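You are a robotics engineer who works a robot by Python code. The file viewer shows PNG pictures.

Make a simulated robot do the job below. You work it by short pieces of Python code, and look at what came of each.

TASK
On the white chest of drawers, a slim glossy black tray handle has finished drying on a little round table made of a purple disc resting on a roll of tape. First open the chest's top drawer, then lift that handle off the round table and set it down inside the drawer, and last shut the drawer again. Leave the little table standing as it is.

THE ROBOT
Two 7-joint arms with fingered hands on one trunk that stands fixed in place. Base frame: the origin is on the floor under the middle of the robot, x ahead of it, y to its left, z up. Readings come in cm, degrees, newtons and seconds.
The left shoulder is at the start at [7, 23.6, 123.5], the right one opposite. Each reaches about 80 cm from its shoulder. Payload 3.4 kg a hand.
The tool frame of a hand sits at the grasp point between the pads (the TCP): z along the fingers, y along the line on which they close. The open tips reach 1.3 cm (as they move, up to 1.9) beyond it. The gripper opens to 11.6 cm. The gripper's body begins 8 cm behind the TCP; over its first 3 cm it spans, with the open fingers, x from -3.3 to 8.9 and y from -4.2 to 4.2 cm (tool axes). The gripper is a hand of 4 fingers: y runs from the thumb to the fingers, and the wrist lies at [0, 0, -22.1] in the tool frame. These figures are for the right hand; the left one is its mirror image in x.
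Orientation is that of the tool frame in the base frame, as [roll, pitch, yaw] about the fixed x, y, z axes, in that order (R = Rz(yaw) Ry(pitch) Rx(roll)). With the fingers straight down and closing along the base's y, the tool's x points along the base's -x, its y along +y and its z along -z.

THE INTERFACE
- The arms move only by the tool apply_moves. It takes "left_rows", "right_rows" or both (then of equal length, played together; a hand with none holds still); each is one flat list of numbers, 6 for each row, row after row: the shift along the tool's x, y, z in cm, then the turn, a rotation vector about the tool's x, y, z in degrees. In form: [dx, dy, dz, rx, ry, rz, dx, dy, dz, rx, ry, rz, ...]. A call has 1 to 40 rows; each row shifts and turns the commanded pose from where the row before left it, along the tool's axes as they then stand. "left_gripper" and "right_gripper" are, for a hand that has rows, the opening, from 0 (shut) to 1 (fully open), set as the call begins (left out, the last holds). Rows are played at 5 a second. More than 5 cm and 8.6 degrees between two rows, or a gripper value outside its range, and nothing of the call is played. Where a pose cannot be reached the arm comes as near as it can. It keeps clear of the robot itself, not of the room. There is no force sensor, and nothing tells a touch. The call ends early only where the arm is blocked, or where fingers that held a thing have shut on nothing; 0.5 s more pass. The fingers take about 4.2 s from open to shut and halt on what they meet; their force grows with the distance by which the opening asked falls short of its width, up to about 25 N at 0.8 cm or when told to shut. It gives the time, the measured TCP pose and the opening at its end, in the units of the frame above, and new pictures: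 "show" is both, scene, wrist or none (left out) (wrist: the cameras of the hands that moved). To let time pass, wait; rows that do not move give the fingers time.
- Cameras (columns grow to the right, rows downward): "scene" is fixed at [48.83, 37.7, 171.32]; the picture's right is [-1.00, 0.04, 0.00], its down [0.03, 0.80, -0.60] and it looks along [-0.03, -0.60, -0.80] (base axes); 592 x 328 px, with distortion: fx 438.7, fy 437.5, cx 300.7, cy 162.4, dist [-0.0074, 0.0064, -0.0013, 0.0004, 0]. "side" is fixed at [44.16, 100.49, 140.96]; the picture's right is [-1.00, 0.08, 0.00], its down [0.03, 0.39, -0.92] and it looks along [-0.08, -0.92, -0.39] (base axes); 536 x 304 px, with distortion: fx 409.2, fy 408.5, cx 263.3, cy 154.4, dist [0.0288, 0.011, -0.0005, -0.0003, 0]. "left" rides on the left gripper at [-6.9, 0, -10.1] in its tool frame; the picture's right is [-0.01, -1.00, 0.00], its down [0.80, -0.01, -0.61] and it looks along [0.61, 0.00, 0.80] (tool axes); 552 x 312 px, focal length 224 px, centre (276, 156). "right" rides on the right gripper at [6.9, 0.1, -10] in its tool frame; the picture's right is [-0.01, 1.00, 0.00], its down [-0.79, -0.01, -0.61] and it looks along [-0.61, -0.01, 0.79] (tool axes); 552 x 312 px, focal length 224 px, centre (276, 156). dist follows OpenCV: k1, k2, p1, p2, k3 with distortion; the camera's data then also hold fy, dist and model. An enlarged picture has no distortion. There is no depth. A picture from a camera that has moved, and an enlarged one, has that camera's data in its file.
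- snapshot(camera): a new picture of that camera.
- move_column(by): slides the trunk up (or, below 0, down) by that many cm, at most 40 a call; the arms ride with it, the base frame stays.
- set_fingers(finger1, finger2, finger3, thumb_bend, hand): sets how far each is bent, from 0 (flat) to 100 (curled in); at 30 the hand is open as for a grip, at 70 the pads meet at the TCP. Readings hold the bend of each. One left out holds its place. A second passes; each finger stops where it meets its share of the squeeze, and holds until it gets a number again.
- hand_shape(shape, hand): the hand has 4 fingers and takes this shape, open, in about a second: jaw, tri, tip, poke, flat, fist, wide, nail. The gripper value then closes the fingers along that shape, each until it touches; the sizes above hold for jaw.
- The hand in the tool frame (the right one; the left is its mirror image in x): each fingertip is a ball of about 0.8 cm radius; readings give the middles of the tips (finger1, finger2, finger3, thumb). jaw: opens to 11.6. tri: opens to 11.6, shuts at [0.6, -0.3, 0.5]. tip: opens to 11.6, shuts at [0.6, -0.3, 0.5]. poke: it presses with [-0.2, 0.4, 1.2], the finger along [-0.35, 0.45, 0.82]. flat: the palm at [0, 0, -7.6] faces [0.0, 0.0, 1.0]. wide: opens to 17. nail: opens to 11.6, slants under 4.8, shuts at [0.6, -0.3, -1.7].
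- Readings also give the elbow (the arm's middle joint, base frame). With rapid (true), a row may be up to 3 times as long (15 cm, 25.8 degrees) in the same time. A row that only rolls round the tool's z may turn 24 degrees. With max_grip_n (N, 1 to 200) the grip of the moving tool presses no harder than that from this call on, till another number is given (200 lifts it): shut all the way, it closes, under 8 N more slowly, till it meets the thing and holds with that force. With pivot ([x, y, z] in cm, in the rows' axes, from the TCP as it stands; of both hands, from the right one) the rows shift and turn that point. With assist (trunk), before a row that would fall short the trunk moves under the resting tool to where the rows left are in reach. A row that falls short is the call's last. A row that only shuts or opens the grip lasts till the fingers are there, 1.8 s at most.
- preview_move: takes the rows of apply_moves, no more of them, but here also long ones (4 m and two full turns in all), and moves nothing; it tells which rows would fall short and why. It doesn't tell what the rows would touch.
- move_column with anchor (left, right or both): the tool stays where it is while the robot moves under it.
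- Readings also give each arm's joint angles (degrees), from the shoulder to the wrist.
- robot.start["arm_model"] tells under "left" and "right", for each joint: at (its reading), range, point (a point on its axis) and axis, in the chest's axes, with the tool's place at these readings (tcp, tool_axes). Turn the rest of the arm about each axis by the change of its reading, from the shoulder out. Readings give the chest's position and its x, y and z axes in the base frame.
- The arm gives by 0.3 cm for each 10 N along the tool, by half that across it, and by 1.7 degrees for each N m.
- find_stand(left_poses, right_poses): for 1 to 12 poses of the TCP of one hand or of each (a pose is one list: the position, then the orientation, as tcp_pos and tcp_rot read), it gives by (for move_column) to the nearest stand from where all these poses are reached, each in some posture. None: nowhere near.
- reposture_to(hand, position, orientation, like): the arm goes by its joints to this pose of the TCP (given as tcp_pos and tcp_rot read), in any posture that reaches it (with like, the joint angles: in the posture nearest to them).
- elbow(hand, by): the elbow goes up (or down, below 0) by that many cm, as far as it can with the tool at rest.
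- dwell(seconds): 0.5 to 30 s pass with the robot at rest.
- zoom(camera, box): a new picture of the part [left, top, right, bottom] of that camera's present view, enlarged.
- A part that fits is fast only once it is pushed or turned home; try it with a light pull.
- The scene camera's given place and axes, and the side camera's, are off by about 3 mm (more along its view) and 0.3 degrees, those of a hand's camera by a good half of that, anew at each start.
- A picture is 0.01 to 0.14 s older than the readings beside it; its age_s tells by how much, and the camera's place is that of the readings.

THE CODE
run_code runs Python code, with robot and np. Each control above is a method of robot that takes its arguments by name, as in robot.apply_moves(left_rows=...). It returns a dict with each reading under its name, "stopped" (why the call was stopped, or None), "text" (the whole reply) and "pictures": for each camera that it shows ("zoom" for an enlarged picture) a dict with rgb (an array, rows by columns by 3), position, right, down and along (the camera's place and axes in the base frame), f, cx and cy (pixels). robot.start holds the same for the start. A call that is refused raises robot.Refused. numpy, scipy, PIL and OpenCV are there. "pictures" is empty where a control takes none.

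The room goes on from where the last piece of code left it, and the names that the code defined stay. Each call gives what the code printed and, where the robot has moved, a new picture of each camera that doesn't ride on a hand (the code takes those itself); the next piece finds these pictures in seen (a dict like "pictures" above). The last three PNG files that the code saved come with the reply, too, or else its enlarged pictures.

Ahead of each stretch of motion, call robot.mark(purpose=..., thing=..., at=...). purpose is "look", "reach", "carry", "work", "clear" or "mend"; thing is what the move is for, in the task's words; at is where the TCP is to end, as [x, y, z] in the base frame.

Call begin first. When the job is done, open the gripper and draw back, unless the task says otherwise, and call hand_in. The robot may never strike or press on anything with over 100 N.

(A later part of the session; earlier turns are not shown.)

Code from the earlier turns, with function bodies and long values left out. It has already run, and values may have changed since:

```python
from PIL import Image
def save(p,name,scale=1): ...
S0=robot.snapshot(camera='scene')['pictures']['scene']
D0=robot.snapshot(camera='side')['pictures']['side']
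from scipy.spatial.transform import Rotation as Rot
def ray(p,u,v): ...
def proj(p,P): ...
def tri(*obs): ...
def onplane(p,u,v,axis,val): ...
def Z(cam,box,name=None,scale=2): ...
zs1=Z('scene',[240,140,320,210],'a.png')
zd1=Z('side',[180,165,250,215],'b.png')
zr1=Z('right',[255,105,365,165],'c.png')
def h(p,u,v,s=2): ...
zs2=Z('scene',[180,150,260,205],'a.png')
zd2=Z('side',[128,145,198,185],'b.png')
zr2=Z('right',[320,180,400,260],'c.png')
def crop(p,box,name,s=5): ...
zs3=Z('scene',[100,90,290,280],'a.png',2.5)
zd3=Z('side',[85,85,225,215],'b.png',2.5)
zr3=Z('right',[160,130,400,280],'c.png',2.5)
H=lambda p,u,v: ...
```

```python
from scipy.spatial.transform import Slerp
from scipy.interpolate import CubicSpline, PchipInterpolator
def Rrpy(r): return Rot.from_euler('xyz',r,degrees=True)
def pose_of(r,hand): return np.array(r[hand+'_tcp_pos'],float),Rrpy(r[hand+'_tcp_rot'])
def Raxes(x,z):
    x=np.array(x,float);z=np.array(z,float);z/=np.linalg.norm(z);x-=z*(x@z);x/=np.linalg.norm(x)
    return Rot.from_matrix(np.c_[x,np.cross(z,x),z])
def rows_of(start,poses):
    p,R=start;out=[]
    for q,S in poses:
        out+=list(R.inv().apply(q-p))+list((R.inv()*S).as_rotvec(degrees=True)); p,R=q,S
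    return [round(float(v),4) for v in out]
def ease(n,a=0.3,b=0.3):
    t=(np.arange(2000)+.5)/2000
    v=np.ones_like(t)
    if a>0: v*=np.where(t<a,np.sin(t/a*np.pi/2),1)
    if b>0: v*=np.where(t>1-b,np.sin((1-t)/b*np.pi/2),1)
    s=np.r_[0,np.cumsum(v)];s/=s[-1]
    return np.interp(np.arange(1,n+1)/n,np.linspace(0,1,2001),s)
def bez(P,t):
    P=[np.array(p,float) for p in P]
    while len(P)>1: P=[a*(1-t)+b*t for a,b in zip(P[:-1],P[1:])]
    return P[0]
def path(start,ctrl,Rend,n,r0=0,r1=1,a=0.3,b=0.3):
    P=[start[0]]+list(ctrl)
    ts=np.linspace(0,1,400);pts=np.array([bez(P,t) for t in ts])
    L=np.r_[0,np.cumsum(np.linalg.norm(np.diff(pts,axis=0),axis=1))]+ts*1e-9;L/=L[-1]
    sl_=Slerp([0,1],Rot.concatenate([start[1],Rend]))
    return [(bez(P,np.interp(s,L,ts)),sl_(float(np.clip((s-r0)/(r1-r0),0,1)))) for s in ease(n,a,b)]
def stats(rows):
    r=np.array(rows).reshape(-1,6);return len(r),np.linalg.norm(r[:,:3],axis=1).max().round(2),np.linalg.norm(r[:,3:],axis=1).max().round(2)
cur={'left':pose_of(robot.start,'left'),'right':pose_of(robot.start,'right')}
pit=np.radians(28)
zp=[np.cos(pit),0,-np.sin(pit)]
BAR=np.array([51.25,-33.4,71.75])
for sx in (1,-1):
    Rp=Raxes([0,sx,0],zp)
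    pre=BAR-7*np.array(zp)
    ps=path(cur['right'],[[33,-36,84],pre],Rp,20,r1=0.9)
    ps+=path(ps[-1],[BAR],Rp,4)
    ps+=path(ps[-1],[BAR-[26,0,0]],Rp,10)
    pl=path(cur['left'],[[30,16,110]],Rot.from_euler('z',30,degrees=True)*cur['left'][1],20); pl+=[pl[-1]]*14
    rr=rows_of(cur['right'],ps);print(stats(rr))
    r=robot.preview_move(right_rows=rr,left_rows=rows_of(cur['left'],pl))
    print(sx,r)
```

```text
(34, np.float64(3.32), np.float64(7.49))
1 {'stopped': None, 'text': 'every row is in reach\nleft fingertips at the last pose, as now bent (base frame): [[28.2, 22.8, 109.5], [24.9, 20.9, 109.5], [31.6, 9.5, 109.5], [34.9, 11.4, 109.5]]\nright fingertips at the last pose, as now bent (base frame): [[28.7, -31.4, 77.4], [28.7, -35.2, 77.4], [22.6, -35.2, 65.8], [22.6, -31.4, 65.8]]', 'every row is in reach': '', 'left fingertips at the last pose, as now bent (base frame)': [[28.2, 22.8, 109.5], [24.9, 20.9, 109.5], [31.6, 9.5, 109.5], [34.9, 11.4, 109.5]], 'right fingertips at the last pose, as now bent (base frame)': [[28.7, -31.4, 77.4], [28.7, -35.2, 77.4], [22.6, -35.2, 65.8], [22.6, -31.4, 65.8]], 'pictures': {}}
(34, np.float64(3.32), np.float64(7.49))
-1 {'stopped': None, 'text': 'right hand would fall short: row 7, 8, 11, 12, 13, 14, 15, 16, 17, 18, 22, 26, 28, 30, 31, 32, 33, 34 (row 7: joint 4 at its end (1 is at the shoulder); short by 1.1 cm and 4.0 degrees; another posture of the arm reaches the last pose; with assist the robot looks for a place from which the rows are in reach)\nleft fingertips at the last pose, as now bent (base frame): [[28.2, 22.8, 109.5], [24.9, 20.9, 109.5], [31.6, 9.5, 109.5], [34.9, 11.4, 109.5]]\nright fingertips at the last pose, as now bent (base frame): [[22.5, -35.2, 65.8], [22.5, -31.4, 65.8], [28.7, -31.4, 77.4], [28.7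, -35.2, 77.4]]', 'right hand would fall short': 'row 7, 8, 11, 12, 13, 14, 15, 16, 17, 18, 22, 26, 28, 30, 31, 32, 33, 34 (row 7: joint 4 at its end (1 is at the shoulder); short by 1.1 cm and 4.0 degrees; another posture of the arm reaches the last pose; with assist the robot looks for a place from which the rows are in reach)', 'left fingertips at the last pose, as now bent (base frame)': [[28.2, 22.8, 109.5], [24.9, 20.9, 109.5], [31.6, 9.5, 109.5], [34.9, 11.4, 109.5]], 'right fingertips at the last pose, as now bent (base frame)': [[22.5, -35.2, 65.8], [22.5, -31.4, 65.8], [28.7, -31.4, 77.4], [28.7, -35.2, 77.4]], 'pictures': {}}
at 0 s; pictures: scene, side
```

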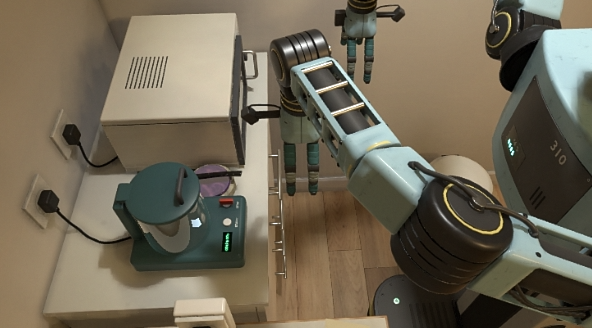

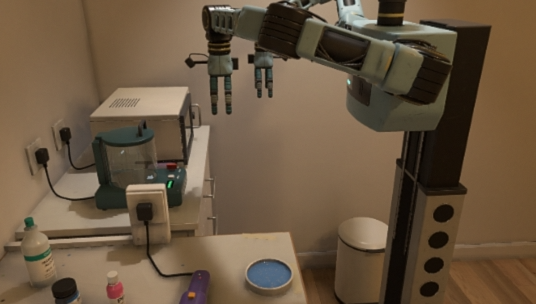

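```python
Rp=Raxes([0,1,0],zp)
def Rpick(tilt,lean=0,yaw=0):
    R=Rot.from_euler('z',yaw,degrees=True)*Rot.from_euler('x',-lean,degrees=True)*Rot.from_euler('y',-tilt,degrees=True)*Raxes([-1,0,0],[0,0,-1])
    return R
print(Rpick(12,4).as_matrix().round(2))
for tilt in (8,11,14):
  for mv in (0,1):
    Rg=Rpick(tilt,0,2)
    ps=[(pre,Rp),(BAR,Rp),(BAR-[25,0,0],Rp),(BAR-[29,0,-2],Rp),(np.array([25,-30,90.]),Rp),(np.array([52,-22.5,94.]),Rg),(np.array([66.8,-22.5,93.]),Rg),(np.array([66.8,-22.5,87.8]),Rg),(np.array([66.8,-22.5,92.]),Rg),(np.array([43,-22.5,90.]),Rg),(np.array([43,-22.5,68.]),Rg)]
    pl=[(np.array([30,16,110.]),Rot.from_euler('z',30,degrees=True)*cur['left'][1])]*len(ps)
    kw=dict(right_rows=rows_of(cur['right'],ps))
    if mv: kw['left_rows']=rows_of(cur['left'],pl)
    print(tilt,mv,robot.preview_move(**kw)['text'].split('\n')[0])
```

```text
[[-0.98  0.    0.21]
 [-0.01  1.   -0.07]
 [-0.21 -0.07 -0.98]]
8 0 right hand would fall short: row 1, 2, 3, 4, 6, 7, 8 (row 1: joint 1 at its end (1 is at the shoulder); short by 8.5 cm and 26.0 degrees; another posture of the arm reaches the last pose; with assist the robot looks for a place from which the rows are in reach)
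8 1 right hand would fall short: row 1, 2, 3, 4, 6, 7, 8 (row 1: joint 1 at its end (1 is at the shoulder); short by 8.5 cm and 26.0 degrees; another posture of the arm reaches the last pose; with assist the robot looks for a place from which the rows are in reach)
11 0 right hand would fall short: row 1, 2, 3, 4, 6, 7, 8, 9, 10, 11 (row 1: joint 1 at its end (1 is at the shoulder); short by 8.5 cm and 26.0 degrees; another posture of the arm reaches the last pose; with assist the robot looks for a place from which the rows are in reach)
11 1 right hand would fall short: row 1, 2, 3, 4, 6, 7, 8, 9, 10, 11 (row 1: joint 1 at its end (1 is at the shoulder); short by 8.5 cm and 26.0 degrees; another posture of the arm reaches the last pose; with assist the robot looks for a place from which the rows are in reach)
14 0 right hand would fall short: row 1, 2, 3, 4, 6, 7 (row 1: joint 1 at its end (1 is at the shoulder); short by 8.5 cm and 26.0 degrees; another posture of the arm reaches the last pose; with assist the robot looks for a place from which the rows are in reach)
14 1 right hand would fall short: row 1, 2, 3, 4, 6, 7 (row 1: joint 1 at its end (1 is at the shoulder); short by 8.5 cm and 26.0 degrees; another posture of the arm reaches the last pose; with assist the robot looks for a place from which the rows are in reach)
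at 0 s; pictures: scene, side
```

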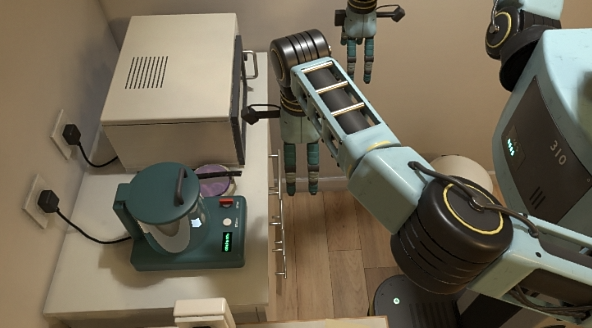

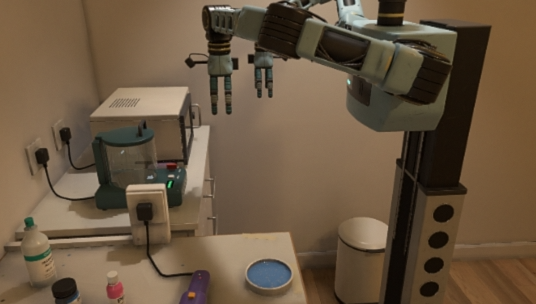

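```python
from scipy.optimize import least_squares
AM=robot.start['arm_model']
CH=np.array(robot.start['chest position']); CA=np.array(robot.start['chest axes']).T
def fk(hand,q,dz=0):
    m=AM[hand];R=np.eye(3);t=np.zeros(3);pts=[]
    for i in range(7):
        p=np.array(m['point'][i]);a=np.array(m['axis'][i]);a=a/np.linalg.norm(a)
        pts.append(R@p+t)
        Ri=Rot.from_rotvec(a*np.radians(q[i]-m['at'][i])).as_matrix()
        t=R@(p-Ri@p)+t;R=R@Ri
    tcp=R@np.array(m['tcp'])+t;T=R@np.array(m['tool_axes']).T
    c=CH+[0,0,dz]
    return CA@tcp+c,Rot.from_matrix(CA@T),[CA@p+c for p in pts]
def ik(hand,pose,q0,dz=0,w=0.003):
    rg=np.array(AM[hand]['range'])
    q0=np.clip(np.array(q0,float),rg[:,0]+1,rg[:,1]-1)
    def f(q):
        p,R,_=fk(hand,q,dz)
        return np.r_[p-pose[0],(R*pose[1].inv()).as_rotvec()*25,w*(q-q0)]
    s=least_squares(f,q0,bounds=(rg[:,0],rg[:,1]))
    return s.x.round(1),np.linalg.norm(s.fun[:6]).round(2),fk(hand,s.x,dz)[2][3].round(1)
print(fk('right',robot.start['right_joint angles'])[0])
rng=np.random.default_rng(0)
rg=np.array(AM['right']['range'])
for name,pose in [('pre+',(pre,Rp)),('pre-',(pre,Raxes([0,-1,0],zp))),('pulled+',(BAR-[25,0,0],Rp)),('pick',(np.array([66.8,-22.5,87.8]),Rpick(14))),('place',(np.array([43,-22.5,68]),Rpick(14)))]:
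    print(name)
    for q0 in ([10,40,-20,90,-60,30,100],[10,40,-20,90,0,30,0],[60,20,-60,40,-60,60,100],[10,40,-20,90,60,-30,0]):
        print('  ',ik('right',pose,q0))
```

```text
[ 32.3113805  -40.3643338  105.77039772]
pre+
   (array([-23.8,  36.6, -14.7,  94.5, -57.3, -14.5,  93.9]), np.float64(0.0), array([  0.5, -39.3, 101.9]))
   (array([-26.1,  20.4,   0.2,  94.5,   8.2,  -6.3,  12.2]), np.float64(0.0), array([ -1.7, -33.1,  99.2]))
   (array([-22.5,  40. , -18.4,  94.5, -59.9, -17.2, 100. ]), np.float64(0.0), array([  1.3, -40.5, 102.6]))
   (array([-26. ,  16.3,   3.6,  94.5,  33.3,  -7.7, -16.9]), np.float64(0.0), array([ -1.9, -31.4,  98.7]))
pre-
   (array([ -1. ,  59.1, -55. ,  94.5, -59.6, -36. , -56. ]), np.float64(0.01), array([  8.4, -45.8, 107.4]))
   (array([-12.1,  53.2, -38.6,  94.5, -61.5, -29.2, -63.1]), np.float64(0.0), array([  5.5, -44.4, 105.6]))
   (array([ 29. ,  63.2, -93.9,  94.5, -54. , -47.3, -44.8]), np.float64(0.01), array([ 14.1, -46.7, 110.4]))
   (array([-25.7,  27.9,  -6.3,  94.5, 141.4,   8.3,  66.5]), np.float64(0.0), array([ -0.9, -36.1, 100.4]))
pulled+
   (array([-44.7,  50.8, -30.2,  97.3, -97.6, -42.8, 142.6]), np.float64(0.0), array([ -4.1, -43.8, 108.7]))
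   (array([-54.1,  17.4,   3.5,  97.3,  14. ,  18.1,   3.9]), np.float64(0.0), array([-12.4, -31.9, 105.9]))
   (array([-11.1,  64.5, -76.8,  97.2, 101.9,  62.9, -36.4]), np.float64(0.01), array([  4.9, -47.1, 109.3]))
   (array([-54. ,  27.7,  -4.7,  97.3,  45.3,  22.9, -19.6]), np.float64(0.0), array([-10.9, -36.1, 106.9]))
pick
   (array([  66.9,   18. ,  -65.6,   39.7, -121.3,   70.1,  109.5]), np.float64(0.01), array([ 32.2, -29.6, 114.1]))
   (array([ 58. ,  10.5, -32.9,  39.7,  30. , -77.4, -78.2]), np.float64(0.01), array([ 31.3, -27.1, 111.1]))
   (array([  75.3,   19.7,  -89.8,   39.6, -100.6,   63.3,  112.3]), np.float64(0.0), array([ 32.9, -30.1, 116.7]))
   (array([ 62.3,  15.3, -50.5,  39.7,  45.6, -73.9, -73.5]), np.float64(0.01), array([ 31.8, -28.6, 112.6]))
place
   (array([  12.5,   35.9,  -47.1,   87.3, -154.3,   61. ,  130.2]), np.float64(0.0), array([ 14. , -37.9, 101.1]))
   (array([ 17.6,  39.1, -55.1,  87.3,  28.7, -58.9, -45. ]), np.float64(0.0), array([ 15.5, -39. , 102.3]))
   (array([  31.3,   43.9,  -75.1,   87.3, -145.3,   53.5,  145.5]), np.float64(0.01), array([ 18.9, -40.5, 105.4]))
   (array([ 18.8,  39.7, -57. ,  87.3,  29.4, -58.4, -43.9]), np.float64(0.0), array([ 15.8, -39.2, 102.6]))
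at 0 s; pictures: none, as the robot has not moved
```

```python
for tilt in (9,12,15):
  for mv in (0,1):
    Rg=Rpick(tilt,0,2)
    ps=path(cur['right'],[[33,-36,84],pre],Rp,20,r1=0.9)
    ps+=[(BAR,Rp),(BAR-[25,0,0],Rp),(BAR-[29,0,-2],Rp),(np.array([25,-30,86.]),Rp),(np.array([52,-22.5,94.]),Rg),(np.array([66.8,-22.5,93.]),Rg),(np.array([66.8,-22.5,87.8]),Rg),(np.array([66.8,-22.5,92.]),Rg),(np.array([43,-22.5,90.]),Rg),(np.array([43,-22.5,68.]),Rg)]
    pl=path(cur['left'],[[30,16,110]],Rot.from_euler('z',30,degrees=True)*cur['left'][1],20); pl+=[pl[-1]]*(len(ps)-20)
    kw=dict(right_rows=rows_of(cur['right'],ps))
    if mv: kw['left_rows']=rows_of(cur['left'],pl)
    print(tilt,mv,robot.preview_move(**kw)['text'].split('\n')[0])
def P6(p,R): return [float(v) for v in list(p)+list(R.as_euler('xyz',degrees=True))]
for tilt in (6,9,12):
    print(robot.find_stand(right_poses=[P6(BAR,Rp),P6(BAR-[25,0,0],Rp),P6([66.8,-22.5,87.8],Rpick(tilt)),P6([43,-22.5,68],Rpick(tilt))])['text'])
```

```text
9 0 right hand would fall short: row 26, 27, 28, 29, 30 (row 26: joint 1, 2 at its end (1 is at the shoulder); short by 11.5 cm and 0.0 degrees; another posture of the arm reaches the last pose; with assist the robot looks for a place from which the rows are in reach)
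9 1 right hand would fall short: row 26, 27, 28, 29, 30 (row 26: joint 1, 2 at its end (1 is at the shoulder); short by 11.5 cm and 0.0 degrees; another posture of the arm reaches the last pose; with assist the robot looks for a place from which the rows are in reach)
12 0 right hand would fall short: row 26, 27, 28, 29, 30 (row 26: joint 1, 2 at its end (1 is at the shoulder); short by 10.5 cm and 0.0 degrees; another posture of the arm reaches the last pose; with assist the robot looks for a place from which the rows are in reach)
12 1 right hand would fall short: row 26, 27, 28, 29, 30 (row 26: joint 1, 2 at its end (1 is at the shoulder); short by 10.5 cm and 0.0 degrees; another posture of the arm reaches the last pose; with assist the robot looks for a place from which the rows are in reach)
15 0 right hand would fall short: row 26, 27, 28, 29, 30 (row 26: joint 1, 2 at its end (1 is at the shoulder); short by 9.8 cm and 0.0 degrees; another posture of the arm reaches the last pose; with assist the robot looks for a place from which the rows are in reach)
15 1 right hand would fall short: row 26, 27, 28, 29, 30 (row 26: joint 1, 2 at its end (1 is at the shoulder); short by 9.8 cm and 0.0 degrees; another posture of the arm reaches the last pose; with assist the robot looks for a place from which the rows are in reach)
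by: None
by: None
by: None
at 0 s; pictures: scene, side
```

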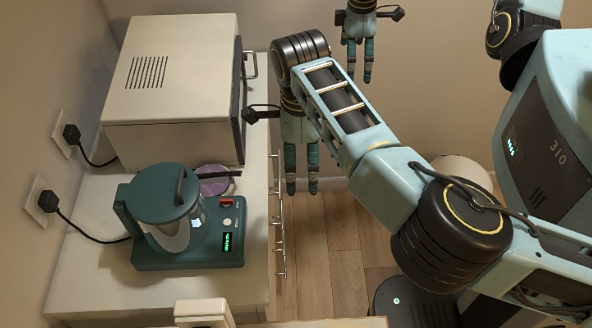

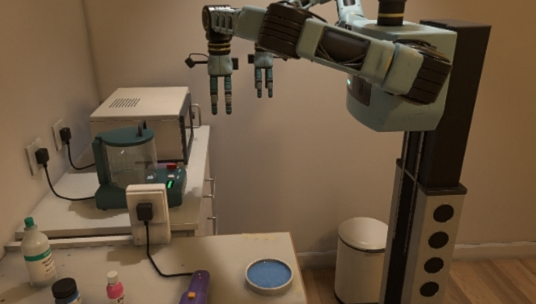

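```python
Lp=P6([30,16,110.],Rot.from_euler('z',30,degrees=True)*cur['left'][1])
for nm,p in [('bar',P6(BAR,Rp)),('pulled',P6(BAR-[25,0,0],Rp)),('place',P6([43,-22.5,68],Rpick(12)))]+[('pick%d'%t,P6([66.8,-22.5,87.8],Rpick(t))) for t in (6,9,12,15,20,25,30,40)]:
    print(nm,robot.find_stand(right_poses=[p])['text'],robot.find_stand(right_poses=[p],left_poses=[Lp])['text'])
```

```text
bar by: -10.0 by: -10.0
pulled by: 0.0 by: 0.0
place by: 0.0 by: 0.0
pick6 by: None by: None
pick9 by: None by: None
pick12 by: None by: None
pick15 by: -10.0 by: -10.0
pick20 by: -10.0 by: -10.0
pick25 by: -10.0 by: -10.0
pick30 by: -10.0 by: -10.0
pick40 by: -10.0 by: -10.0
at 0 s; pictures: scene, side
```

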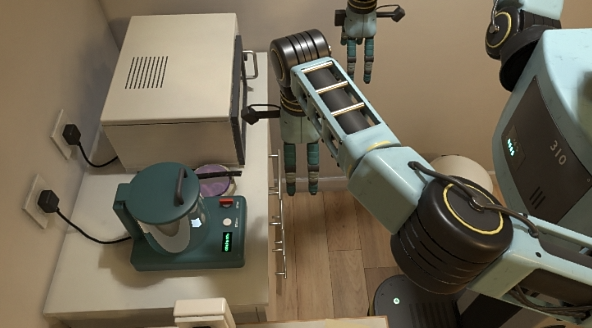

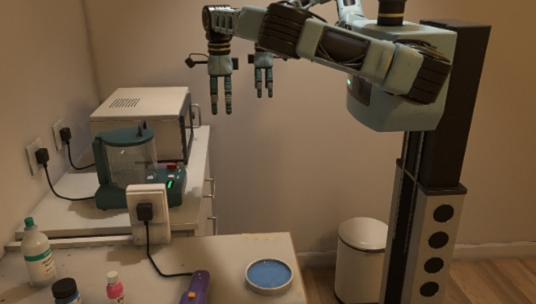

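```python
DZ=-12
q0=np.array(robot.start['right_joint angles'])
pre2=BAR-12*np.array(zp)
for like in ([-25,50,-20,115,-60,-15,100],[-15,60,-35,115,-50,-25,95],[-30,40,-10,115,-30,-15,70]):
    q1,e,el=ik('right',(pre2,Rp),like,DZ);print(q1,e,el)
    for s in np.linspace(0,1,9):
        p,R,pts=fk('right',q0+(q1-q0)*s,DZ);print('   ',p.round(1),R.apply([0,0,1]).round(2),pts[3].round(1))
    q=q1
    for pose in [(BAR,Rp),(BAR-[9,0,0],Rp),(BAR-[18,0,0],Rp),(BAR-[26,0,0],Rp),(BAR-[30,0,-3],Rp),(BAR-[29,0,-12],Rp)]:
        q,e,el=ik('right',pose,q,DZ);print('  >',q,e,el)
print(ik('right',(np.array([65.3,-22.5,87.8]),Rpick(7)),[62,15,-50,40,45,-74,-73],DZ))
print(ik('right',(np.array([42,-22.5,68]),Rpick(7)),[17,39,-55,87,28,-59,-45],DZ))
```

```text
[-55.5  62.9   5.9 131.  -35.4 -33.3  92.2] 0.0 [ -1.4 -48.1 102.2]
    [ 32.3 -40.4  93.8] [ 0. -0. -1.] [  4.7 -45.6 127.8]
    [ 35.3 -33.2  89.7] [ 0.08  0.24 -0.97] [  7.9 -47.6 124.9]
    [ 37.4 -26.6  87.4] [ 0.16  0.47 -0.87] [ 10.  -49.2 121.1]
    [ 39.2 -21.4  86.4] [ 0.27  0.64 -0.72] [ 10.9 -50.2 117. ]
    [ 41.2 -18.6  86.1] [ 0.42  0.71 -0.56] [ 10.5 -50.8 112.8]
    [ 43.1 -18.6  85.5] [ 0.6   0.67 -0.43] [  8.9 -50.9 108.9]
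    [ 44.3 -21.5  84. ] [ 0.76  0.53 -0.37] [  6.2 -50.4 105.7]
    [ 43.8 -26.7  81.2] [ 0.87  0.29 -0.39] [  2.7 -49.5 103.4]
    [ 40.7 -33.4  77.4] [ 0.88 -0.   -0.47] [ -1.4 -48.1 102.2]
  > [-12.7  52.1 -21.9 105.5 -21.9 -26.6  74.5] 0.0 [  5.8 -44.5  93.7]
  > [-40.3  46.8  -4.1 118.1 -34.5 -23.3  77.8] 0.0 [ -3.  -43.4  95.2]
  > [-61.   28.3   9.2 125.5 -46.6  -9.5  75.1] 0.0 [-12.4 -36.9  97.4]
  > [-66.   -9.5  24.3 127.  -79.4  25.1  86.9] 0.01 [-16.7 -20.2  98.1]
  > [-66.  -23.   35.5 130.5 -80.6  42.8  85.8] 1.18 [-15.6 -14.4  98.9]
  > [-66.  -23.   46.3 144.  -84.7  51.4 104.4] 3.3 [-15.9 -14.8  99.1]
[-19.1  90.8 -40.4 131.  -43.2 -49.9 121.8] 0.0 [  8.6 -50.9 109.4]
    [ 32.3 -40.4  93.8] [ 0. -0. -1.] [  4.7 -45.6 127.8]
    [ 35.3 -36.2  90.2] [ 0.13  0.18 -0.98] [  6.4 -46.9 126. ]
    [ 37.9 -32.5  87.6] [ 0.25  0.34 -0.91] [  7.8 -48.  124. ]
    [ 40.1 -29.6  85.8] [ 0.39  0.44 -0.81] [  8.9 -49.  121.7]
    [ 41.9 -27.9  84.4] [ 0.53  0.48 -0.7 ] [  9.6 -49.8 119.3]
    [ 43.2 -27.6  83.1] [ 0.66  0.45 -0.6 ] [  9.9 -50.4 116.8]
    [ 43.6 -28.6  81.5] [ 0.78  0.35 -0.52] [  9.9 -50.8 114.3]
    [ 42.8 -30.7  79.6] [ 0.86  0.2  -0.48] [  9.4 -51.  111.8]
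    [ 40.7 -33.4  77.4] [ 0.88 -0.   -0.47] [  8.6 -50.9 109.4]
  > [  4.8  65.3 -47.8 105.5 -32.  -33.4 100.5] 0.0 [ 10.1 -47.5  98.4]
  > [ -7.7  77.2 -51.1 118.1 -47.8 -44.4 118.9] 0.0 [  7.7 -49.7 103.1]
  > [-17.5  84.9 -58.8 125.4 -61.9 -57.8 131. ] 0.0 [  7.  -50.6 106.4]
  > [-25.8  86.7 -66.4 127.  -73.7 -69.7 136.7] 0.0 [  6.3 -50.7 107.2]
  > [-30.4  92.  -71.3 132.5 -78.8 -78.1 138.3] 0.0 [  6.9 -51.  109.5]
  > [-35.5 108.9 -71.6 144.  -82.6 -86.8 144.3] 2.3 [ 11.4 -50.3 116.1]
[-52.2  48.    8.4 131.  -22.2 -26.6  67.8] 0.0 [ -5.4 -44.2  98.2]
    [ 32.3 -40.4  93.8] [ 0. -0. -1.] [  4.7 -45.6 127.8]
    [ 35.2 -32.   89.9] [ 0.07  0.29 -0.95] [  7.9 -48.  124.1]
    [ 37.1 -24.3  88.2] [ 0.14  0.55 -0.82] [  9.8 -49.7 119.5]
    [ 39.1 -18.8  88.2] [ 0.26  0.73 -0.63] [ 10.3 -50.7 114.5]
    [ 41.4 -16.2  88.8] [ 0.42  0.79 -0.44] [  9.4 -50.9 109.6]
    [ 43.8 -16.9  88.6] [ 0.62  0.73 -0.3 ] [  7.1 -50.3 105.1]
    [ 45.4 -20.6  86.7] [ 0.8   0.55 -0.25] [  3.6 -49.  101.6]
    [ 44.7 -26.5  82.8] [ 0.9   0.29 -0.32] [ -0.7 -46.9  99.2]
    [ 40.7 -33.4  77.4] [ 0.88 -0.   -0.47] [ -5.4 -44.2  98.2]
  > [-16.3  44.7 -14.  105.5 -13.8 -24.4  58.8] 0.0 [  4.1 -42.3  91.6]
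  > [-40.6  38.2   0.5 118.1 -22.4 -19.5  58.8] 0.0 [ -4.8 -40.5  93.3]
  > [-60.2  24.4  10.5 125.5 -29.4  -7.3  55.4] 0.0 [-13.  -35.3  96.8]
  > [-66.   -9.5  24.3 127.  -79.4  25.1  86.8] 0.01 [-16.7 -20.2  98.1]
  > [-66.  -23.   35.5 130.5 -80.6  42.8  85.8] 1.18 [-15.6 -14.4  98.9]
  > [-66.  -23.   46.3 144.  -84.7  51.4 104.4] 3.3 [-15.9 -14.8  99.1]
(array([ 72.8,  16.6, -47.9,  44.4,  49.3, -95. , -72.9]), np.float64(0.0), array([ 33.2, -29.4, 105.4]))
(array([ 22.9,  47.8, -49.1, 107.6,  42.9, -81.5, -44.3]), np.float64(0.0), array([ 16.5, -42.4,  93.8]))
at 0 s; pictures: none, as the robot has not moved
```

```python
DZ=0
for like in ([-25,40,-15,100,-55,-18,95],[-10,55,-40,100,-55,-30,105]):
    q1,e,el=ik('right',(pre2,Rp),like,DZ);print(q1,e,el)
    for s in np.linspace(0,1,9):
        p,R,pts=fk('right',q0+(q1-q0)*s,DZ);print('   ',p.round(1),R.apply([0,0,1]).round(2),pts[3].round(1))
    q=q1
    for pose in [(BAR,Rp),(BAR-[9,0,0],Rp),(BAR-[18,0,0],Rp),(BAR-[26,0,0],Rp),(BAR-[30,0,-3],Rp),(BAR-[29,0,-12],Rp)]:
        q,e,el=ik('right',pose,q,DZ);print('  >',q,e,el)
for t in (5,7,9):
    print(ik('right',(np.array([65.3,-22.5,87.8]),Rpick(t)),[62,15,-50,40,45,-74,-73],DZ))
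```

```text
[-36.1  40.   -9.9 105.4 -60.1 -17.5  97.5] 0.0 [ -3.2 -40.8 104.6]
    [ 32.3 -40.4 105.8] [ 0. -0. -1.] [  4.7 -45.6 139.8]
    [ 36.6 -35.3 101.7] [ 0.11  0.22 -0.97] [  7.5 -48.3 135.6]
    [ 40.  -30.6  98.7] [ 0.22  0.43 -0.88] [  9.2 -50.1 130.6]
    [ 42.9 -26.9  96.3] [ 0.35  0.57 -0.74] [  9.8 -50.9 125.1]
    [ 45.3 -24.9  94.1] [ 0.49  0.63 -0.6 ] [  9.1 -50.7 119.6]
    [ 46.9 -24.8  91.5] [ 0.65  0.6  -0.47] [  7.3 -49.6 114.5]
    [ 47.2 -26.6  87.8] [ 0.79  0.46 -0.4 ] [  4.4 -47.5 110.1]
    [ 45.3 -29.7  83.1] [ 0.88  0.25 -0.4 ] [  0.8 -44.5 106.8]
    [ 40.7 -33.4  77.4] [ 0.88 -0.   -0.47] [ -3.2 -40.8 104.7]
  > [ -8.1  28.2 -16.6  75.7 -64.1  -7.3  95.7] 0.0 [  6.3 -35.8  98.9]
  > [-25.   35.2 -17.1  88.8 -85.2 -15.5 121. ] 0.01 [-1.000e-01 -3.870e+01  1.017e+02]
  > [-39.1  42.8 -20.6  95.7 -96.5 -28.1 136.3] 0.0 [ -4.  -41.4 105.7]
  > [ -49.3   46.5  -24.    97.2 -104.1  -39.7  144.8] 0.0 [ -6.2 -42.6 108.7]
  > [ -60.5   50.6  -21.3  104.4 -103.9  -45.6  144.4] 0.0 [ -7.4 -44.1 112.2]
  > [-66.   83.2 -30.3 126.4 -80.1 -70.  137.3] 0.0 [  3.8 -50.6 119.3]
[-21.6  61.3 -37.2 105.4 -62.1 -36.3 120. ] 0.0 [  3.8 -46.7 109. ]
    [ 32.3 -40.4 105.8] [ 0. -0. -1.] [  4.7 -45.6 139.8]
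    [ 36.5 -37.2 101.8] [ 0.14  0.19 -0.97] [  6.8 -47.8 136.6]
    [ 40.1 -34.3  98.4] [ 0.27  0.34 -0.9 ] [  8.4 -49.4 132.8]
    [ 43.  -32.1  95.2] [ 0.41  0.44 -0.8 ] [  9.3 -50.5 128.7]
    [ 45.1 -30.8  92.2] [ 0.55  0.48 -0.69] [  9.5 -50.9 124.4]
    [ 46.1 -30.5  88.9] [ 0.68  0.44 -0.58] [  9.  -50.8 120.1]
    [ 45.9 -31.   85.3] [ 0.79  0.34 -0.51] [  7.9 -50.  116. ]
    [ 44.1 -32.1  81.4] [ 0.86  0.19 -0.47] [  6.1 -48.7 112.3]
    [ 40.6 -33.4  77.4] [ 0.88  0.   -0.47] [  3.8 -46.7 109. ]
  > [  1.5  42.3 -41.7  75.7 -67.6 -21.  120.3] 0.0 [  9.7 -40.6 102. ]
  > [-13.2  50.6 -41.8  88.8 -73.9 -31.2 128.3] 0.0 [  4.8 -43.5 104.7]
  > [-25.5  56.7 -44.5  95.7 -81.7 -43.  136.7] 0.0 [  1.7 -45.3 107.5]
  > [-34.3  59.  -48.3  97.2 -88.7 -53.6 142.6] 0.0 [ -0.3 -45.9 109.3]
  > [-41.7  64.9 -49.3 104.4 -88.7 -61.2 142.2] 0.0 [ -0.6 -47.4 112.1]
  > [-46.3  85.5 -51.1 126.4 -78.6 -72.6 137.8] 0.0 [  5.1 -50.7 119.2]
(array([ 71. ,   5.2, -49. ,  15.7,  47.2, -76.4, -83.2]), np.float64(0.02), array([ 33.6, -23.9, 116.3]))
(array([ 66.1,  11. , -49.6,  29.8,  47. , -78.5, -77.9]), np.float64(0.0), array([ 32.7, -26.6, 114.1]))
(array([ 63.4,  14.1, -49.8,  37.2,  46.6, -78.6, -75. ]), np.float64(0.0), array([ 32.1, -28.1, 113. ]))
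at 0 s; pictures: none, as the robot has not moved
```

```python
pre2=BAR-9*np.array(zp)
q1,e,el=ik('right',(pre2,Rp),[-20,48,-28,100,-60,-24,108]);print(q1,e,el)
for s in np.linspace(0,1,9):
    p,R,pts=fk('right',q0+(q1-q0)*s);print('   ',p.round(1),(p+R.apply([0,7.4,1])).round(1),(p+R.apply([0,-7.4,1])).round(1))
def show(r,hands=('right',)):
    print('stopped',r['stopped'],'t',r.get('time_s'),'chest',r.get('chest position'))
    for hd in hands:
        for k in ('tcp_pos','tcp_rot','width','bend','fingertips','joint angles','elbow'):
            print(' ',hd,k,r.get(hd+'_'+k))
robot.mark(purpose='reach',thing="top drawer's pull",at=BAR.tolist())
r=robot.reposture_to(hand='right',position=pre2.tolist(),orientation=Rp.as_euler('xyz',degrees=True).tolist(),like=q1.tolist())
print(r['text'])
cur['right']=pose_of(r,'right')
pr=robot.snapshot(camera='right')['pictures']['right'];save(pr,'a.png',2)
```

```text
[-23.1  49.4 -25.9  99.1 -62.1 -25.3 110.4] 0.0 [  2.  -43.5 105.2]
    [ 32.3 -40.4 105.8] [ 32.3 -33.  104.8] [ 32.3 -47.8 104.8]
    [ 37.  -36.8 102.1] [ 37.3 -29.3 102.6] [ 37.  -43.8  99.6]
    [ 41.  -33.5  98.9] [ 41.7 -26.3 101. ] [ 40.8 -39.9  95.1]
    [ 44.4 -31.   96.1] [ 45.7 -24.5  99.6] [ 43.9 -36.5  91.1]
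    [ 47.  -29.6  93.2] [ 48.9 -24.1  97.9] [ 46.1 -34.1  87.3]
    [ 48.5 -29.5  89.9] [ 51.2 -25.2  95.4] [ 47.2 -32.8  83.4]
    [ 48.7 -30.3  85.9] [ 52.  -27.4  91.9] [ 46.9 -32.5  79. ]
    [ 47.  -31.8  81.2] [ 51.  -30.4  87.4] [ 44.9 -32.8  74.1]
    [ 43.3 -33.4  76. ] [ 47.7 -33.4  82.1] [ 40.8 -33.4  69. ]
time_s: 3.1
left_tcp_pos: [46.56, -9.52, 109.9]
left_tcp_rot: [179.9, -0.1, -179.9]
left_width: 11.6
left_shape: jaw
left_bend: [30.0, 30.0, 30.0, 30.0]
left_fingertips: [[-1.91, 6.68, 0.5], [1.91, 6.59, 0.47], [1.85, -6.56, 0.52], [-1.84, -6.52, 0.51]]
left_joint angles: [108.4, -6.1, -98.4, 63.8, -69.1, 89.1, -21.6]
left_elbow: [32.92, 18.17, 131.51]
right_tcp_pos: [43.35, -33.43, 76.09]
right_tcp_rot: [118.1, -0.1, 90.2]
right_width: 11.58
right_shape: jaw
right_bend: [30.0, 30.0, 30.0, 30.0]
right_fingertips: [[1.89, 6.64, 0.53], [-1.92, 6.66, 0.49], [-1.88, -6.65, 0.54], [1.91, -6.54, 0.45]]
right_joint angles: [-22.8, 50.4, -27.0, 99.5, -61.9, -26.1, 111.1]
right_elbow: [2.15, -43.82, 105.74]
trunk travel left (down, up): [-74.2, 19.8]
chest position: [0.31, -0.16, 123.46]
chest axes: [[1.0, 0.0, -0.0021], [0.0, 1.0, 0.0016], [0.0021, -0.0016, 1.0]]
at 3 s; pictures: scene, side, a.png
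```

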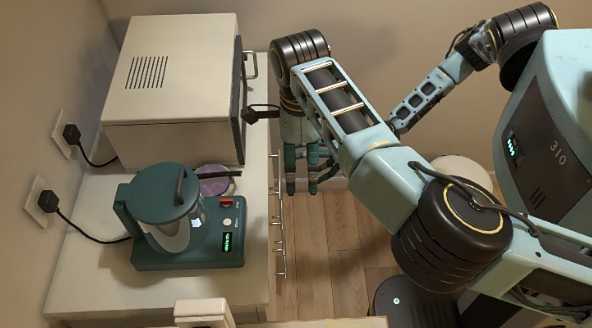

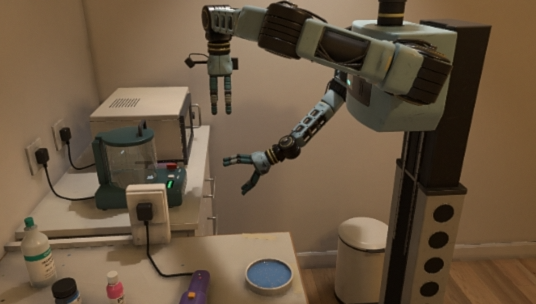

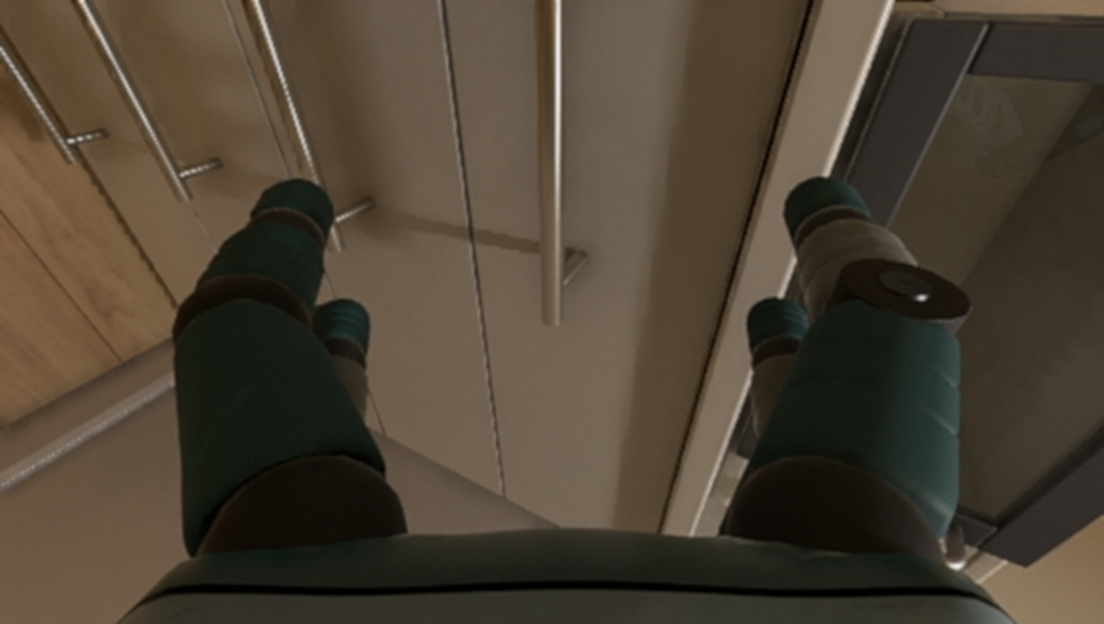

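```python
zr4=Z('right',[230,100,330,180],'a.png')
zd4=Z('side',[195,130,305,200],'b.png')
print(proj(zr4,[51.25,-41.8,71.72])*2, proj(zr4,[54.72,-39.82,71.76])*2)
p,R=pose_of(r,'right')
for t in r['right_fingertips']: print(proj(zd4,p+R.apply(t))*2)
```

```text
[531.03545426 483.537835  ] [642.60822126 248.25353734]
[315.01907872 304.04587186]
[315.73425478 265.52238864]
[472.25001947 513.69644483]
[476.40512296 552.7218362 ]
at 3 s; pictures: a.png, b.png
```

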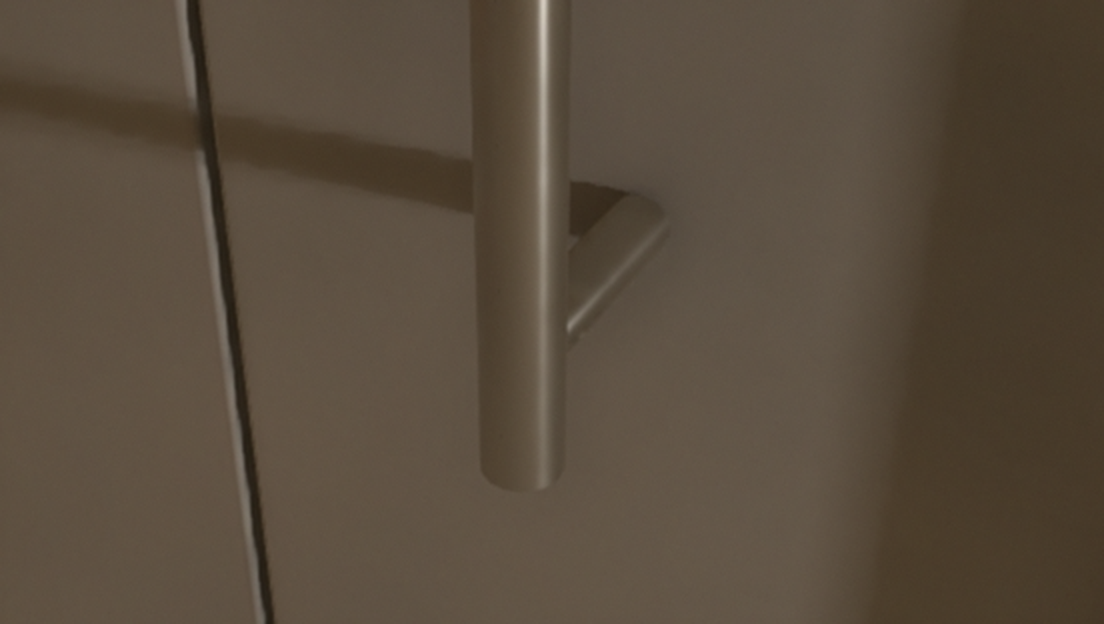

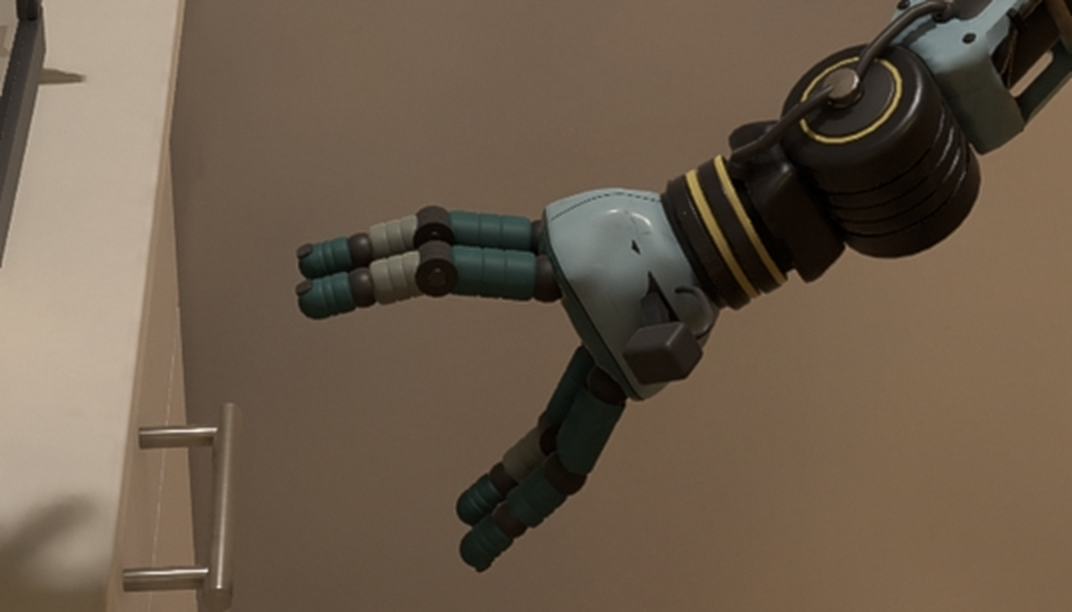

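```python
print('bar -y end',tri(h(zr1,163,221),h(zr4,523,468)))
print('post',tri(h(zr1,250,358),h(zr4,640,215)))
print('with side',tri(h(zr1,163,221),h(zr4,523,468),h(zd1,534,150)))
print('with scene',tri(h(zr1,163,221),h(zr4,523,468),h(zs1,580,96)))
print('fixed only',tri(h(zd1,534,150),h(zs1,580,96)))
print('side+zr4',tri(h(zd1,534,150),h(zr4,523,468)))
print('dia',(565-480)/2/zr4['f']*((np.array([51.25,-41.8,71.72])-zr4['position'])@zr4['along']))
# fixed-camera offset from the left fingertips seen at the start
p,R=pose_of(robot.start,'left')
for t in robot.start['left_fingertips'][:2]: print(p+R.apply(t),proj(zs1,p+R.apply(t))*2,proj(zd3,p+R.apply(t))*2.5)
```

```text
bar -y end (array([ 51.04, -41.61,  71.55]), [0.19, 0.19])
post (array([ 54.79, -39.59,  71.49]), [0.25, 0.25])
with side (array([ 51.01, -41.63,  71.78]), [0.25, 0.25, 0.28])
with scene (array([ 51.51, -41.86,  71.31]), [0.46, 0.12, 0.37])
fixed only (array([ 51.45, -41.44,  72.14]), [0.35, 0.35])
side+zr4 (array([ 51.08, -41.49,  71.89]), [0.22, 0.22])
dia 1.1909935494958754
[ 48.41746273  -2.84667813 109.39666718] [711.89425598 475.5917996 ] [1017.44506579  166.20981855]
[ 44.5976838   -2.94334504 109.43333429] [923.42569195 462.36670662] [1103.79767925  162.70744332]
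at 3 s; pictures: none, as the robot has not moved
```

```python
BAR=np.array([51.05,-33.3,71.6])
cur['right']=(pre2.copy(),Rp)
def go(right=None,left=None,check=True,**kw):
    a={}
    if right is not None: a['right_rows']=rows_of(cur['right'],right); print('R',stats(a['right_rows']))
    if left is not None: a['left_rows']=rows_of(cur['left'],left); print('L',stats(a['left_rows']))
    if check:
        t=robot.preview_move(**a)['text'].split('\n')[0]
        if not t.startswith('every row'): raise RuntimeError(t)
    r=robot.apply_moves(**a,**kw)
    for hd,ps in (('right',right),('left',left)):
        if ps is not None:
            cur[hd]=ps[-1] if not r['stopped'] else pose_of(r,hd)
            m=pose_of(r,hd);print(hd,'err',(m[0]-ps[-1][0]).round(2),(m[1]*ps[-1][1].inv()).as_rotvec(degrees=True).round(1))
    show(r,[hd for hd,ps in (('right',right),('left',left)) if ps is not None])
    return r
G=BAR+0.1*np.array(zp)
ps=path(cur['right'],[G],Rp,17,a=0.5,b=0.3)
pl=path(cur['left'],[[30,16,110]],Rot.from_euler('z',30,degrees=True)*cur['left'][1],17)
r=go(right=ps,left=pl,right_gripper=0.3,show='wrist')
save(r['pictures']['right'],'a.png',2)
zd5=Z('side',[185,150,275,210],'b.png')
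zs5=Z('scene',[250,130,370,210],'c.png')
```

```text
R (17, np.float64(0.75), np.float64(0.0))
L (17, np.float64(2.29), np.float64(2.26))
right err [-0.17  0.06  0.05] [-0.   0.1  0.2]
left err [-0.19  0.16  0.02] [-0.1  0.2 -0. ]
stopped None t 7.7 chest [0.14, 0.02, 123.53]
  right tcp_pos [50.97, -33.24, 71.6]
  right tcp_rot [118.1, 0.0, 90.2]
  right width 3.41
  right bend [58.0, 58.0, 58.0, 58.0]
  right fingertips [[1.84, 2.5, 0.38], [-1.92, 2.55, 0.31], [-1.85, -2.46, 0.5], [1.92, -2.5, 0.49]]
  right joint angles [-4.5, 36.0, -29.1, 75.8, -69.9, -14.8, 112.5]
  right elbow [7.8, -38.03, 100.77]
  left tcp_pos [29.81, 16.16, 110.02]
  left tcp_rot [-180.0, -0.3, -149.9]
  left width 11.6
  left bend [30.0, 30.0, 30.0, 30.0]
  left fingertips [[-1.91, 6.68, 0.5], [1.91, 6.59, 0.47], [1.85, -6.56, 0.52], [-1.84, -6.52, 0.51]]
  left joint angles [121.5, 59.0, -100.5, 139.7, -66.8, 88.7, 19.1]
  left elbow [21.21, 45.45, 131.76]
at 8 s; pictures: scene, side, a.png, b.png, c.png
```

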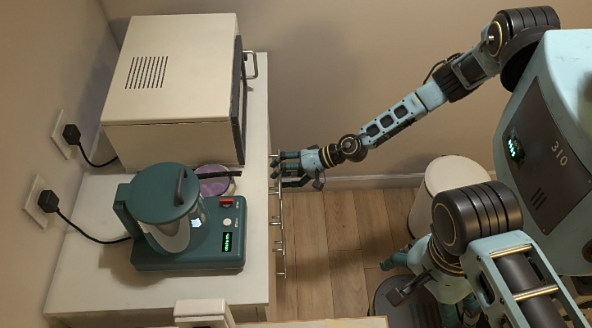

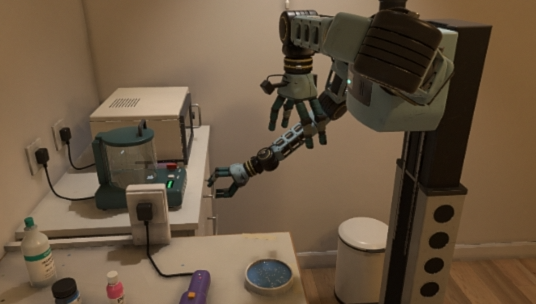

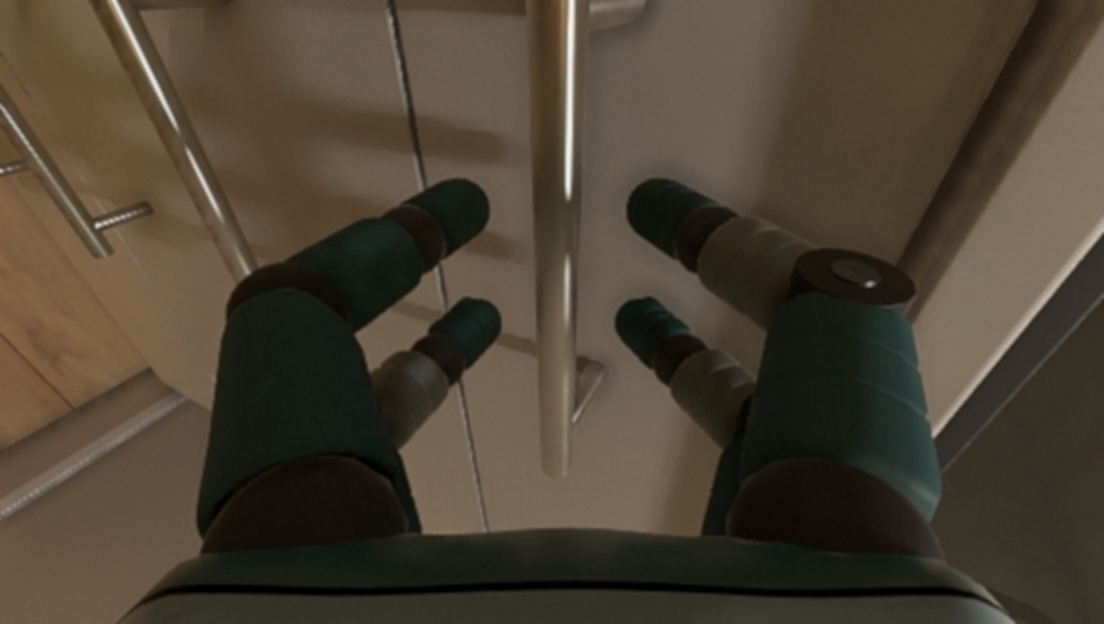

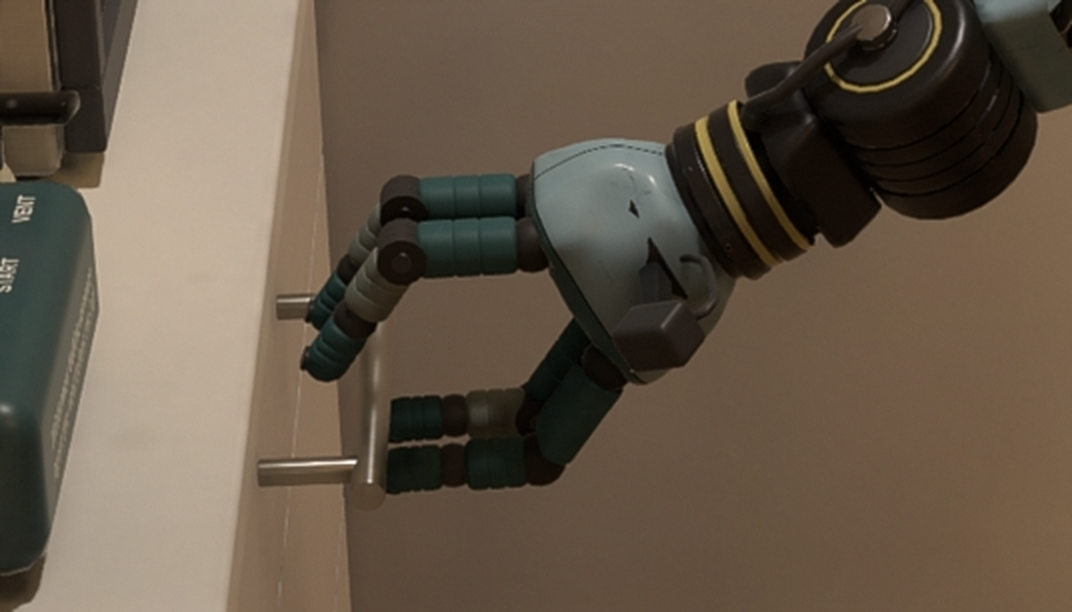

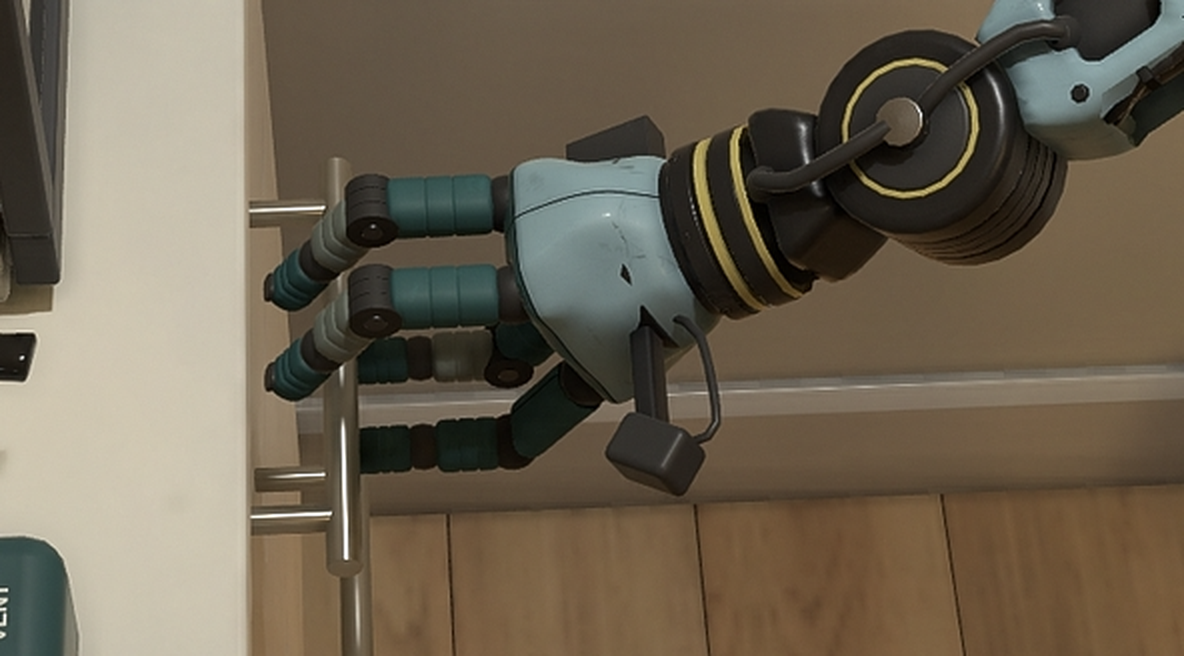

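```python
def to_tool_plane(r,obs,xv):
    p,R=pose_of(r,'right');o,d=ray(*obs);o=R.inv().apply(o-p);d=R.inv().apply(d);t=(xv-o[0])/d[0];return (o+t*d).round(2)
r_open=r
print('knuckle centre',to_tool_plane(r,h(zd5,402,262),2.85),to_tool_plane(r,h(zs5,376,322),2.85),to_tool_plane(r,h(r['pictures']['right'],855,272),2.85))
print('knuckle edge',to_tool_plane(r,h(r['pictures']['right'],915,287),2.85))
print('tip',to_tool_plane(r,h(zd5,325,358),1.9),to_tool_plane(r,h(zs5,292,380),1.9))
print('base',to_tool_plane(r,h(zd5,535,245),1.9))
print('dip',to_tool_plane(r,h(zd5,355,317),1.9))
print('wrist cap',tri(h(zd5,873,22),h(zs5,901,120)))
robot.mark(purpose='reach',thing="top drawer's pull",at=G.tolist())
r=go(right=[cur['right']],right_gripper=0.0,show='wrist')
save(r['pictures']['right'],'a.png',2)
zd6=Z('side',[185,150,275,210],'b.png')
```

```text
knuckle centre [ 2.85  5.22 -4.07] [ 2.85  5.27 -3.41] [ 2.85  5.14 -3.44]
knuckle edge [ 2.85  5.85 -3.9 ]
tip [1.9  2.98 0.39] [1.9  2.75 1.23]
base [ 1.9   3.06 -8.13]
dip [ 1.9   3.83 -1.33]
wrist cap (array([ 33.73, -31.4 ,  86.08]), [0.33, 0.33])
R (1, np.float64(0.0), np.float64(0.0))
right err [ 0.44  0.07 -0.24] [0.2 0.1 0.2]
stopped None t 9.9 chest [0.64, -0.1, 123.62]
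  right tcp_pos [51.58, -33.23, 71.31]
  right tcp_rot [118.1, -0.2, 90.2]
  right width 0.5
  right bend [74.0, 74.0, 71.0, 69.0]
  right fingertips [[1.92, 0.17, -0.06], [-1.97, 0.15, -0.07], [-1.95, -0.64, 0.29], [1.94, -0.73, 0.33]]
  right joint angles [-4.2, 35.3, -28.9, 75.1, -71.2, -14.5, 113.3]
  right elbow [8.11, -38.19, 100.3]
at 10 s; pictures: scene, side, a.png, b.png
```

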